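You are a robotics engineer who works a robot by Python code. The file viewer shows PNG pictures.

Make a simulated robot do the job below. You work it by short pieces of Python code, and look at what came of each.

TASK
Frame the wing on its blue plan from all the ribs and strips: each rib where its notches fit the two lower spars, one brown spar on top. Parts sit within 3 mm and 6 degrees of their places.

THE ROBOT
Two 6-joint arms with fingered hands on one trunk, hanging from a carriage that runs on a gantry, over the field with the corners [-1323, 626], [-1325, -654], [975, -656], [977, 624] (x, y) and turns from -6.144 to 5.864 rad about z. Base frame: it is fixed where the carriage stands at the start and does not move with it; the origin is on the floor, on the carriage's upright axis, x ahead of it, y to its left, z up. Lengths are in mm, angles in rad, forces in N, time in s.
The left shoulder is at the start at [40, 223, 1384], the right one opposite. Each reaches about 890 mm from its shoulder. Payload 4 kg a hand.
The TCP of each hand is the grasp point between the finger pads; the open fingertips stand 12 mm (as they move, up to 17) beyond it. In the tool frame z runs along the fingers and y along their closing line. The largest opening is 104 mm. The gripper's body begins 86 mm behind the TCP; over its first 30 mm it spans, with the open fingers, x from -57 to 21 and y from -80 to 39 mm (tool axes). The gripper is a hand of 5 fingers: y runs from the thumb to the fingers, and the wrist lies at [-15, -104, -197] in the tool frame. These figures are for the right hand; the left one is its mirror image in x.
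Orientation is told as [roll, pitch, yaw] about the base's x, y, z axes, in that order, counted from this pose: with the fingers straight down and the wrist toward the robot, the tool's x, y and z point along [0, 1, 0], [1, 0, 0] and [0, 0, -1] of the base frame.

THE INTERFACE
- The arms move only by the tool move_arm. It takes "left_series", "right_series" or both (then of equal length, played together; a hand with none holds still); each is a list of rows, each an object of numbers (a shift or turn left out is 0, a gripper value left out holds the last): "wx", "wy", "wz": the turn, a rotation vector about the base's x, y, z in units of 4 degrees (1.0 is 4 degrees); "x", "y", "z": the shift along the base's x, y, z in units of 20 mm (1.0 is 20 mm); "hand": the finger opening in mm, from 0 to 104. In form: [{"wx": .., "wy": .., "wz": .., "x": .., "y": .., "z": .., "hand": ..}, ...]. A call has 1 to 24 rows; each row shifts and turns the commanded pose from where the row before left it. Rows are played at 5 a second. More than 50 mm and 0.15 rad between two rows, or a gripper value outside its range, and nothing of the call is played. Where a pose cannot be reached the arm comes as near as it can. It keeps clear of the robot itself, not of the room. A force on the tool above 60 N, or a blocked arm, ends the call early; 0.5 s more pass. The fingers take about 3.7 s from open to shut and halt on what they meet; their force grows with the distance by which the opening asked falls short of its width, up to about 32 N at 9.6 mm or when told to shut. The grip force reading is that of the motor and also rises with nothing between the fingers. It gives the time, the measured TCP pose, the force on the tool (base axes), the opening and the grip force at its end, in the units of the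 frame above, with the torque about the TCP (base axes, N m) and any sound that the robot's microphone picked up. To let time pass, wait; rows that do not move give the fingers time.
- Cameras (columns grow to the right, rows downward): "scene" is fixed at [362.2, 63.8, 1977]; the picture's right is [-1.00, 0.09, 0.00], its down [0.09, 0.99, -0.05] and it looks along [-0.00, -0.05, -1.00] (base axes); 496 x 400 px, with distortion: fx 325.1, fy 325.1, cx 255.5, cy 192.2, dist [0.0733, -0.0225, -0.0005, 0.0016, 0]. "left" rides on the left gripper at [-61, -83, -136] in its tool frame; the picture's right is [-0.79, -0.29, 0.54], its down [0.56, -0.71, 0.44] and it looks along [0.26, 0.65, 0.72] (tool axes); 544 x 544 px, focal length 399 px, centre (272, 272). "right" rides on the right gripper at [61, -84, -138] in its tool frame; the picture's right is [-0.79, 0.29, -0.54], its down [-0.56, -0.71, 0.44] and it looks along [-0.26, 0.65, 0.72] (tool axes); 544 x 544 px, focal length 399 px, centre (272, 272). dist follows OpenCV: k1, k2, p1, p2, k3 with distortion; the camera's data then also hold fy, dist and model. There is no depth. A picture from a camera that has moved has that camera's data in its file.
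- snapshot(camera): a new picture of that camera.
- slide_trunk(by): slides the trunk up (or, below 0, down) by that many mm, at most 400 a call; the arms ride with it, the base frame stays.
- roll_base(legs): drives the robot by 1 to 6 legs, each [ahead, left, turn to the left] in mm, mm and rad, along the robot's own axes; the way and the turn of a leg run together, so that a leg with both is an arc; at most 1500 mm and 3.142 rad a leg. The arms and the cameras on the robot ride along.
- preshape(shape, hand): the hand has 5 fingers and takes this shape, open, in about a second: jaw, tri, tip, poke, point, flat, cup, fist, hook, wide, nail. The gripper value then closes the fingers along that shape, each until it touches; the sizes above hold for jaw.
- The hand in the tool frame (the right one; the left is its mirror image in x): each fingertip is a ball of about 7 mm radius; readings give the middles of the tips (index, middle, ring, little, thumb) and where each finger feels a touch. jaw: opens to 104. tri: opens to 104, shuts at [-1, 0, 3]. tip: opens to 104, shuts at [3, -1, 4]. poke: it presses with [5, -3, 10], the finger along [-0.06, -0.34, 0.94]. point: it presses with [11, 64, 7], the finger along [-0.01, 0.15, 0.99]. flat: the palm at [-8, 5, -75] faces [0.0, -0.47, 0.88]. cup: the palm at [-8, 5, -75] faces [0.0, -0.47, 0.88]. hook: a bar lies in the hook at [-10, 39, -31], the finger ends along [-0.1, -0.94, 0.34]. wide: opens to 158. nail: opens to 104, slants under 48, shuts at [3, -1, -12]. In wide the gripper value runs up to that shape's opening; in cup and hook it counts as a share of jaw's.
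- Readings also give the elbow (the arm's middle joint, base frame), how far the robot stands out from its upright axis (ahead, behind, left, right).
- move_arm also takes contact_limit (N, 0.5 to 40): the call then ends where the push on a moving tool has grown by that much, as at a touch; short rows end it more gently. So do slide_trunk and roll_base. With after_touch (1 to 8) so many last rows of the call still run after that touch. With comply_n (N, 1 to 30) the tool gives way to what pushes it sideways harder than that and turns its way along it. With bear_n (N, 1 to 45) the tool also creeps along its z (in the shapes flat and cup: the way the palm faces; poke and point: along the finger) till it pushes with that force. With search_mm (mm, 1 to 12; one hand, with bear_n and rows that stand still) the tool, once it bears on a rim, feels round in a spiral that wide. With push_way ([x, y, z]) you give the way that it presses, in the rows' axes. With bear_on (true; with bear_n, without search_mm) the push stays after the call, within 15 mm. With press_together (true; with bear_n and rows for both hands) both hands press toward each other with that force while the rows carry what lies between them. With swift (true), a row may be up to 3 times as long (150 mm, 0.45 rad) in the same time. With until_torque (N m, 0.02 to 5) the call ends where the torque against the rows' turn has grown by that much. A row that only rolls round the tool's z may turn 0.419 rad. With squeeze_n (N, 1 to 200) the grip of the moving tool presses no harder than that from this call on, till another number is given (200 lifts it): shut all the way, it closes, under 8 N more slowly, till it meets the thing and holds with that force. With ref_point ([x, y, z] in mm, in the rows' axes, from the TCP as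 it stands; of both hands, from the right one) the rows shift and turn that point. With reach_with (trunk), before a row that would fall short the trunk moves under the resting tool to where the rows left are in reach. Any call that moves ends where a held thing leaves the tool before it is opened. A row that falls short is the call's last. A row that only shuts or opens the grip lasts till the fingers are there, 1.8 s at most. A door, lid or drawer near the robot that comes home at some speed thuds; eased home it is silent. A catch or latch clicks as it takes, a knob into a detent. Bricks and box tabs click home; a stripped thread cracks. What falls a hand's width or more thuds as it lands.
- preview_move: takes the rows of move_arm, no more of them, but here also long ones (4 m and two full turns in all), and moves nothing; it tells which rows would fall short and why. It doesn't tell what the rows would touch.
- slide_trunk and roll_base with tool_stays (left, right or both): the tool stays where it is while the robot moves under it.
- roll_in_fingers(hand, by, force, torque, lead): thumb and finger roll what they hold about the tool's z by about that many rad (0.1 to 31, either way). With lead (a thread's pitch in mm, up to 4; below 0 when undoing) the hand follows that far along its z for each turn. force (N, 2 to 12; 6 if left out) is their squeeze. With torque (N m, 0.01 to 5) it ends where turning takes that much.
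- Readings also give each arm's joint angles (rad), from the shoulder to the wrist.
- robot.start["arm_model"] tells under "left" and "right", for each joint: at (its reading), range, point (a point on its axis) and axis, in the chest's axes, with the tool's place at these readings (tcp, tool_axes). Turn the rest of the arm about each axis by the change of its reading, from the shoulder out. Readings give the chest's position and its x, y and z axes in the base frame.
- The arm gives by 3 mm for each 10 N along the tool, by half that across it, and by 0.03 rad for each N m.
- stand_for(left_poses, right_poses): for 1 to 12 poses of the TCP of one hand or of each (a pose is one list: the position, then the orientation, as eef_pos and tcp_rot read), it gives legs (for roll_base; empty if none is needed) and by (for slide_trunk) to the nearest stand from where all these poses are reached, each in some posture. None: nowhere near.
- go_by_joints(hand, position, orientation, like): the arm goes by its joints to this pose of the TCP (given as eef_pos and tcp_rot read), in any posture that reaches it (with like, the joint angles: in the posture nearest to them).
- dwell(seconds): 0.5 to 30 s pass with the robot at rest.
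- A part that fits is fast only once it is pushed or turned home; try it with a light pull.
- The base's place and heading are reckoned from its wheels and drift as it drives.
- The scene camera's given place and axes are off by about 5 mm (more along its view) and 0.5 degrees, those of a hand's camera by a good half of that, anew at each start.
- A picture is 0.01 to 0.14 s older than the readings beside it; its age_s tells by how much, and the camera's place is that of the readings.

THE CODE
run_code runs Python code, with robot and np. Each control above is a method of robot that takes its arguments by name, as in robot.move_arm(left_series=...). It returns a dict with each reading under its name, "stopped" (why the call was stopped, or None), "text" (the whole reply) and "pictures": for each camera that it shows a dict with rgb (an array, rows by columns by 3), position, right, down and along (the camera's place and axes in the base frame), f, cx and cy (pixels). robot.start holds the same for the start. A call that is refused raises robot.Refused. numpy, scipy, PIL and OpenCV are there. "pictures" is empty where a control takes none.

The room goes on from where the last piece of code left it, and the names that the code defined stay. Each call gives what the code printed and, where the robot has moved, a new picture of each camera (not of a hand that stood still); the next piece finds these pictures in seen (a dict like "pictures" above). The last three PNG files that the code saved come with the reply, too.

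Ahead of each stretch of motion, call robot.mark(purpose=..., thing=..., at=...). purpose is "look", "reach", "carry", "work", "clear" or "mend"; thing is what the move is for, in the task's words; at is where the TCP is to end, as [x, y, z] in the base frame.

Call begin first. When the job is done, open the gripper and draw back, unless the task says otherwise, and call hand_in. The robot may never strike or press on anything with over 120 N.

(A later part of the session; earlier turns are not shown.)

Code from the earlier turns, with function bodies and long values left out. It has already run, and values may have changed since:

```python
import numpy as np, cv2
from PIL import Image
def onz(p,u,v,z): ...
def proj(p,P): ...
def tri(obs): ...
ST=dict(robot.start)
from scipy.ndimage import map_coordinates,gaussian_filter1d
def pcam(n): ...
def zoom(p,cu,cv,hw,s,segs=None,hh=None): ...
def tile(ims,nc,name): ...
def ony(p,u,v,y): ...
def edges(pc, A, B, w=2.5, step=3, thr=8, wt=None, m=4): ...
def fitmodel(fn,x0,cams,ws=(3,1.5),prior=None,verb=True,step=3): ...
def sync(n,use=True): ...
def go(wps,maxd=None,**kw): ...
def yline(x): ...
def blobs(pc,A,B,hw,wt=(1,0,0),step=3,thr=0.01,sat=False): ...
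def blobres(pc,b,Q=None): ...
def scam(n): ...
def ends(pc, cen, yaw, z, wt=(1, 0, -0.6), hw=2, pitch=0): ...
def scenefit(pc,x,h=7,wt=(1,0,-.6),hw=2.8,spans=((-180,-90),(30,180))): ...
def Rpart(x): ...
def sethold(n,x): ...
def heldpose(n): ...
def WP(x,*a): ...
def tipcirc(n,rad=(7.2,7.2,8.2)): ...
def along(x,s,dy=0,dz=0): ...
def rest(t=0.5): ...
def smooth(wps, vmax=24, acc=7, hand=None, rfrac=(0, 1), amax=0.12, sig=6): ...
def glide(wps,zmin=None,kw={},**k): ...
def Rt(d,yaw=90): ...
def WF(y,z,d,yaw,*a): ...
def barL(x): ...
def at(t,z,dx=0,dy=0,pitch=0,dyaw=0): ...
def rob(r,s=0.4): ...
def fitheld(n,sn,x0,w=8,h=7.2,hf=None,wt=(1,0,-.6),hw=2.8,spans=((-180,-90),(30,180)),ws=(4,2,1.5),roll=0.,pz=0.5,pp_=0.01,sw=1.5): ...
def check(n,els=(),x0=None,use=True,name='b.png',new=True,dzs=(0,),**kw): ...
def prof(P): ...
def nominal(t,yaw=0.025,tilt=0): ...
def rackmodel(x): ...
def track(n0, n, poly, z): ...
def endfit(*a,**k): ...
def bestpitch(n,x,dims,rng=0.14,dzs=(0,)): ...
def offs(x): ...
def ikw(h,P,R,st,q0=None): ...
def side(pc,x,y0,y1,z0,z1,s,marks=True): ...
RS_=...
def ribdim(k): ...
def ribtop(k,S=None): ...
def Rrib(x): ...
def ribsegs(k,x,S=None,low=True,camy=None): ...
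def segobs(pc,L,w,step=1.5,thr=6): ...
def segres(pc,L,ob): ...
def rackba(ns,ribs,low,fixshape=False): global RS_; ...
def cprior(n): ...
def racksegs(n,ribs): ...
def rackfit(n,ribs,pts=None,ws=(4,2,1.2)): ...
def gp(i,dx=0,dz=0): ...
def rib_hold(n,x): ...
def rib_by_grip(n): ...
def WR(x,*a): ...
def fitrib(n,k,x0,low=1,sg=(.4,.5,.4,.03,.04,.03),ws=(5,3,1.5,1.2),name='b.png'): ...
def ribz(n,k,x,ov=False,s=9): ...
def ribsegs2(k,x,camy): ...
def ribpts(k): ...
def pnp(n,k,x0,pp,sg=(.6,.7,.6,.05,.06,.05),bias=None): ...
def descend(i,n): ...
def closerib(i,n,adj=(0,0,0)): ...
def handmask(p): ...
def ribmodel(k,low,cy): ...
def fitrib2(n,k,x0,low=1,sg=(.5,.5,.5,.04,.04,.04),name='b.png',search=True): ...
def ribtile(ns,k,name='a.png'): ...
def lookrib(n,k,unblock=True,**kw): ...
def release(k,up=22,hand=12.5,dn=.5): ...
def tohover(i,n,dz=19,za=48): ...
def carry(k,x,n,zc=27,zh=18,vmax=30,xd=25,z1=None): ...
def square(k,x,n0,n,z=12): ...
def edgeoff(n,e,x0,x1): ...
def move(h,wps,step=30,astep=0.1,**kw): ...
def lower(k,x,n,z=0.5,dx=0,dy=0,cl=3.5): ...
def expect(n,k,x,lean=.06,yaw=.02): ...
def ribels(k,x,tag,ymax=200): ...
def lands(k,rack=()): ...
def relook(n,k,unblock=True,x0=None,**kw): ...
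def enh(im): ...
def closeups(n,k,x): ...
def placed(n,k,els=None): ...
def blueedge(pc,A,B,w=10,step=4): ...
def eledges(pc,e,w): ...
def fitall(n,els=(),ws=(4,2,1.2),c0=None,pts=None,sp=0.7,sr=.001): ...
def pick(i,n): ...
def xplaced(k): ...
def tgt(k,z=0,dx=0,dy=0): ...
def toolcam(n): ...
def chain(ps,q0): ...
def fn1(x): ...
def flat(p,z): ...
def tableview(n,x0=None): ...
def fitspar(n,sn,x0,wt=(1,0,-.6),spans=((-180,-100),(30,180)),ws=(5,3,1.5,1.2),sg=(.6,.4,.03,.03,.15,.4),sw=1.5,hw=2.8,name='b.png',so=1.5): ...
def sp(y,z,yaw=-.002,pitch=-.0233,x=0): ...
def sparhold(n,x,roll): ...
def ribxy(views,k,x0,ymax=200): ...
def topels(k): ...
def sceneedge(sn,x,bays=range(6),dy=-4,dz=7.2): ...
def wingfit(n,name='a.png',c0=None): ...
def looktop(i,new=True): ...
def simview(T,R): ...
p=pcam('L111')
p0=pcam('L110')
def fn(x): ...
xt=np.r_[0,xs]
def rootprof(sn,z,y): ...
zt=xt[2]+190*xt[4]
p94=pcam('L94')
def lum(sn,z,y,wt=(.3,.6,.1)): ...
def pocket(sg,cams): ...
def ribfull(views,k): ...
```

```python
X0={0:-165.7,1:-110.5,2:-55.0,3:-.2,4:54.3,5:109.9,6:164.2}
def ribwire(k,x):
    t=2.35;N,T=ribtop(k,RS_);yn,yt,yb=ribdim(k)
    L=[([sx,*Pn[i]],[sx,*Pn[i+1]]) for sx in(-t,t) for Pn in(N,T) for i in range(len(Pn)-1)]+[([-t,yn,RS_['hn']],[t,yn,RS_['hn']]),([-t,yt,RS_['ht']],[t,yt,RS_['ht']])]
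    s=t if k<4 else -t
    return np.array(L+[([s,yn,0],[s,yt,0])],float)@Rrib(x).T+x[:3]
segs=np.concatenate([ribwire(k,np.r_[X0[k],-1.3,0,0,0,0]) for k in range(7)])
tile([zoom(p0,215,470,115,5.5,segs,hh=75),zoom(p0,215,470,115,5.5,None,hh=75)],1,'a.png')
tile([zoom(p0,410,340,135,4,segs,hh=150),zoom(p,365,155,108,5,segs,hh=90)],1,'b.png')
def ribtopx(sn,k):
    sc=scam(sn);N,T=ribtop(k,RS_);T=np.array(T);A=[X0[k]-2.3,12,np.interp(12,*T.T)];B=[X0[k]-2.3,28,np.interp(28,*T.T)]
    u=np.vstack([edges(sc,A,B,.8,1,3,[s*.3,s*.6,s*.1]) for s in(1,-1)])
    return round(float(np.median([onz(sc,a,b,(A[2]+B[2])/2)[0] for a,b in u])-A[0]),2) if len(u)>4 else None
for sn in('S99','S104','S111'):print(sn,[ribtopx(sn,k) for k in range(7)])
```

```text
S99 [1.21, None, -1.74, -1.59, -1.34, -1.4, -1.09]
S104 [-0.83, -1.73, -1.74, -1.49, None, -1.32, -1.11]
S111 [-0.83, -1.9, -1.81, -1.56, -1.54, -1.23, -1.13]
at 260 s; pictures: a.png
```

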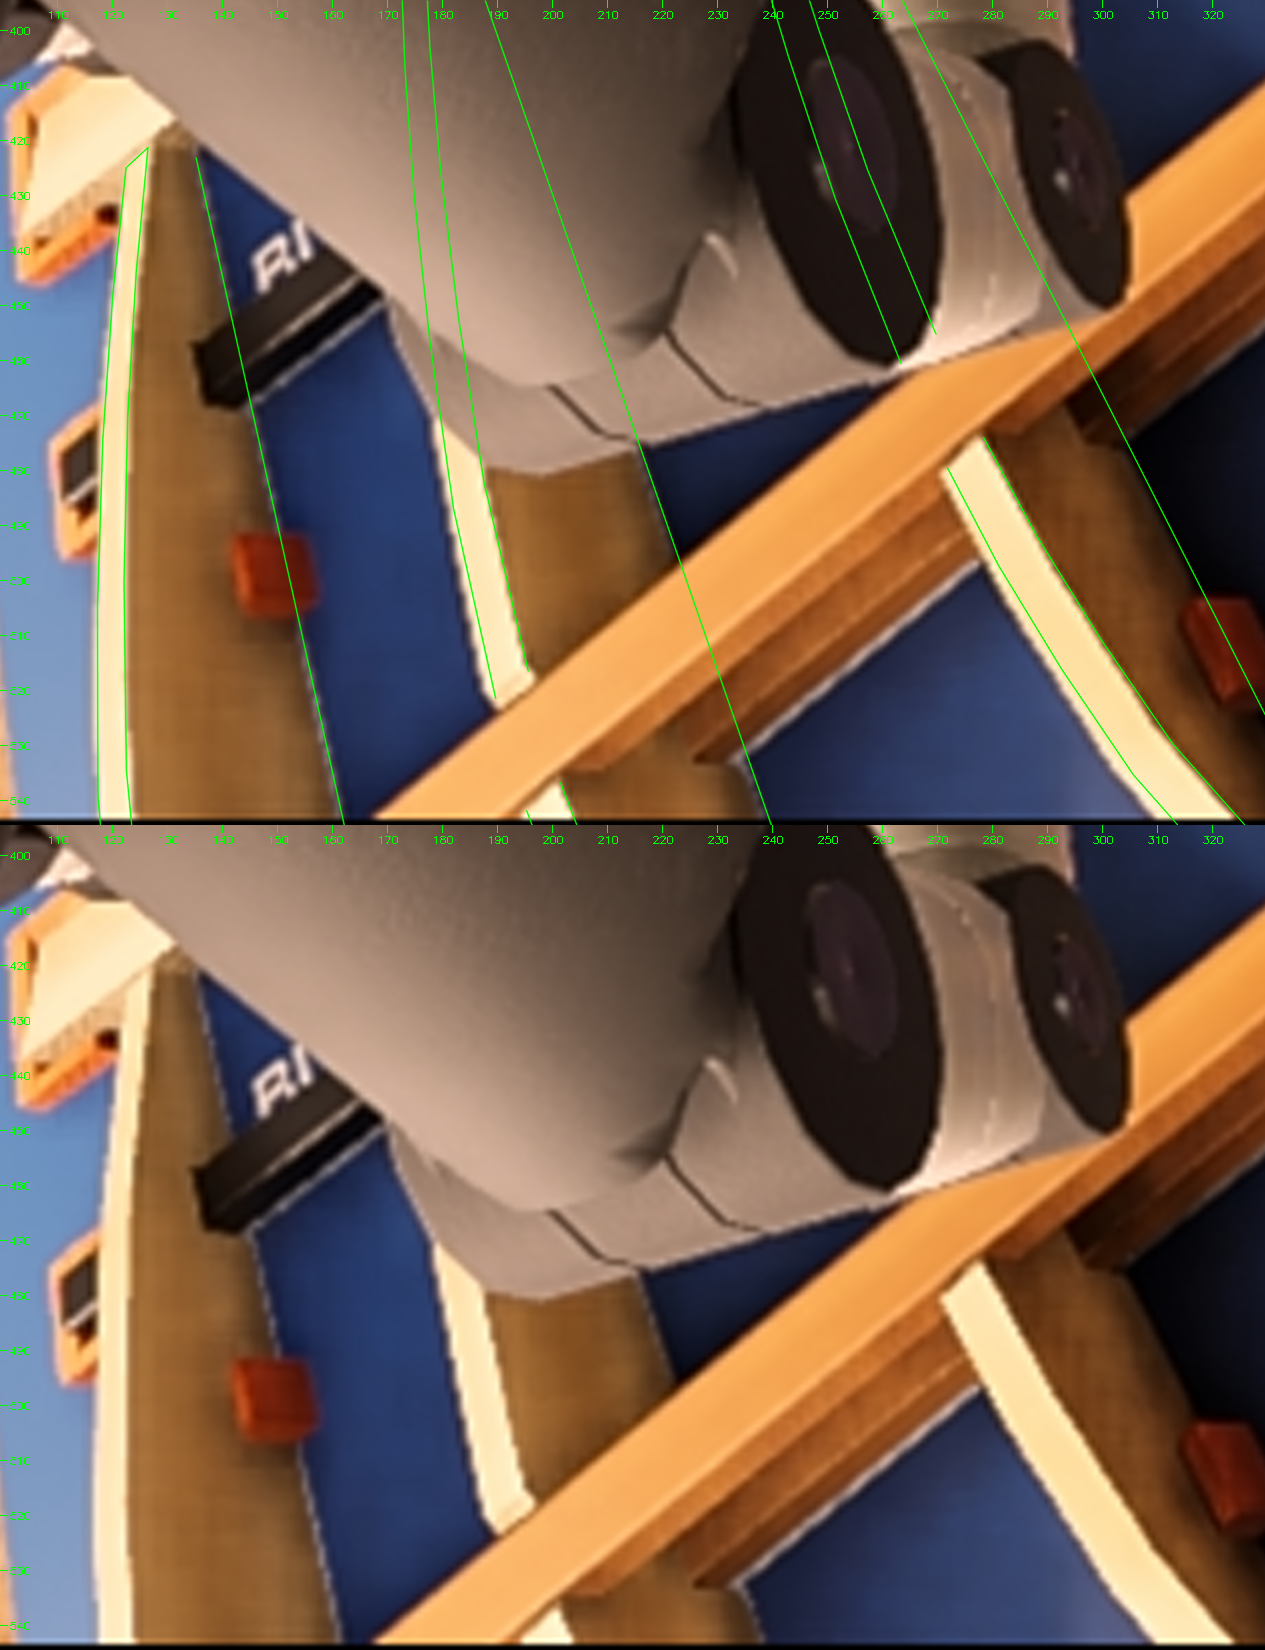

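```python
for n,ks in(('L110',(0,3,4,5,6)),('L111',(4,5,6))):
    q=pcam(n)
    for k in ks:
        yn,yt,yb=ribdim(k);o=[]
        for y,z in((yn,RS_['hn']),(yt,RS_['ht'])):
            u=edges(q,[X0[k]-1.5,y-1.2,z],[X0[k]+1.5,y-1.2,z],2,.4,3)
            o.append(round(float(np.median([onz(q,a,b,z)[1] for a,b in u])-y),2) if len(u)>2 else None)
        print(n,k,'nose,tail dy',o)
Image.fromarray(zoom(p0,410,320,135,4,segs,hh=175)).save('a.png');print(ST['left_opening'],ST['right_opening'],ST['clock'])
```

```text
L110 0 nose,tail dy [None, 0.58]
L110 3 nose,tail dy [-1.91, 0.59]
L110 4 nose,tail dy [-2.02, 0.44]
L110 5 nose,tail dy [None, -0.85]
L110 6 nose,tail dy [None, -0.88]
L111 4 nose,tail dy [-2.15, 0.31]
L111 5 nose,tail dy [-2.07, -1.75]
L111 6 nose,tail dy [-2.25, 0.34]
17.5 103.4 259.8
at 260 s; pictures: a.png
```

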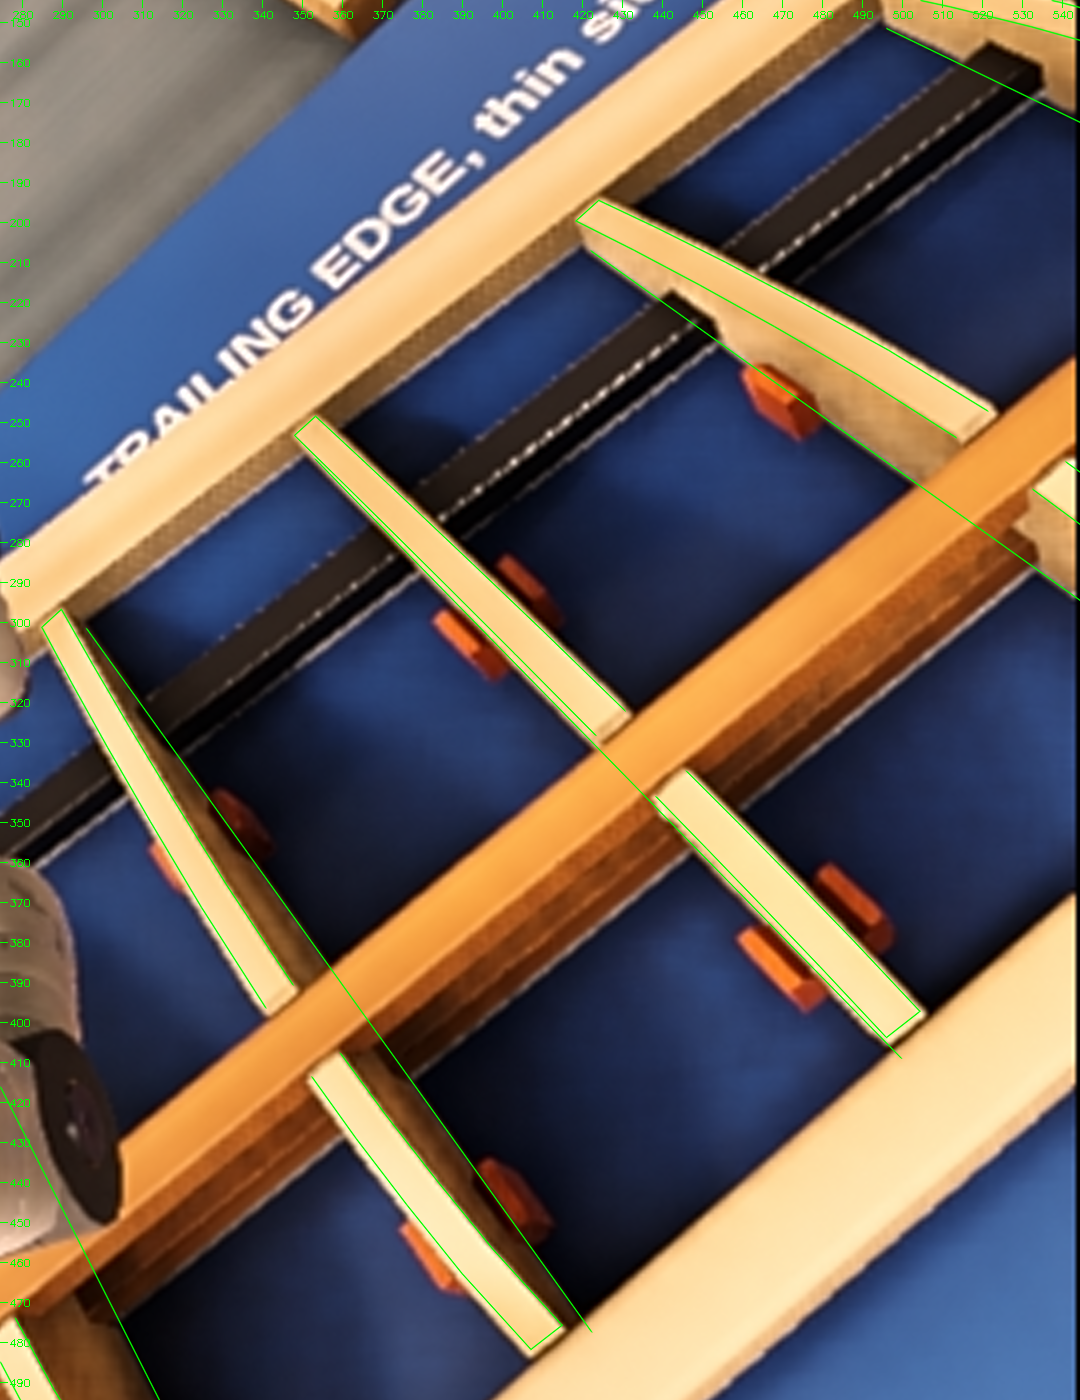

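Request:
hand_in()

```text
Handed in.
```

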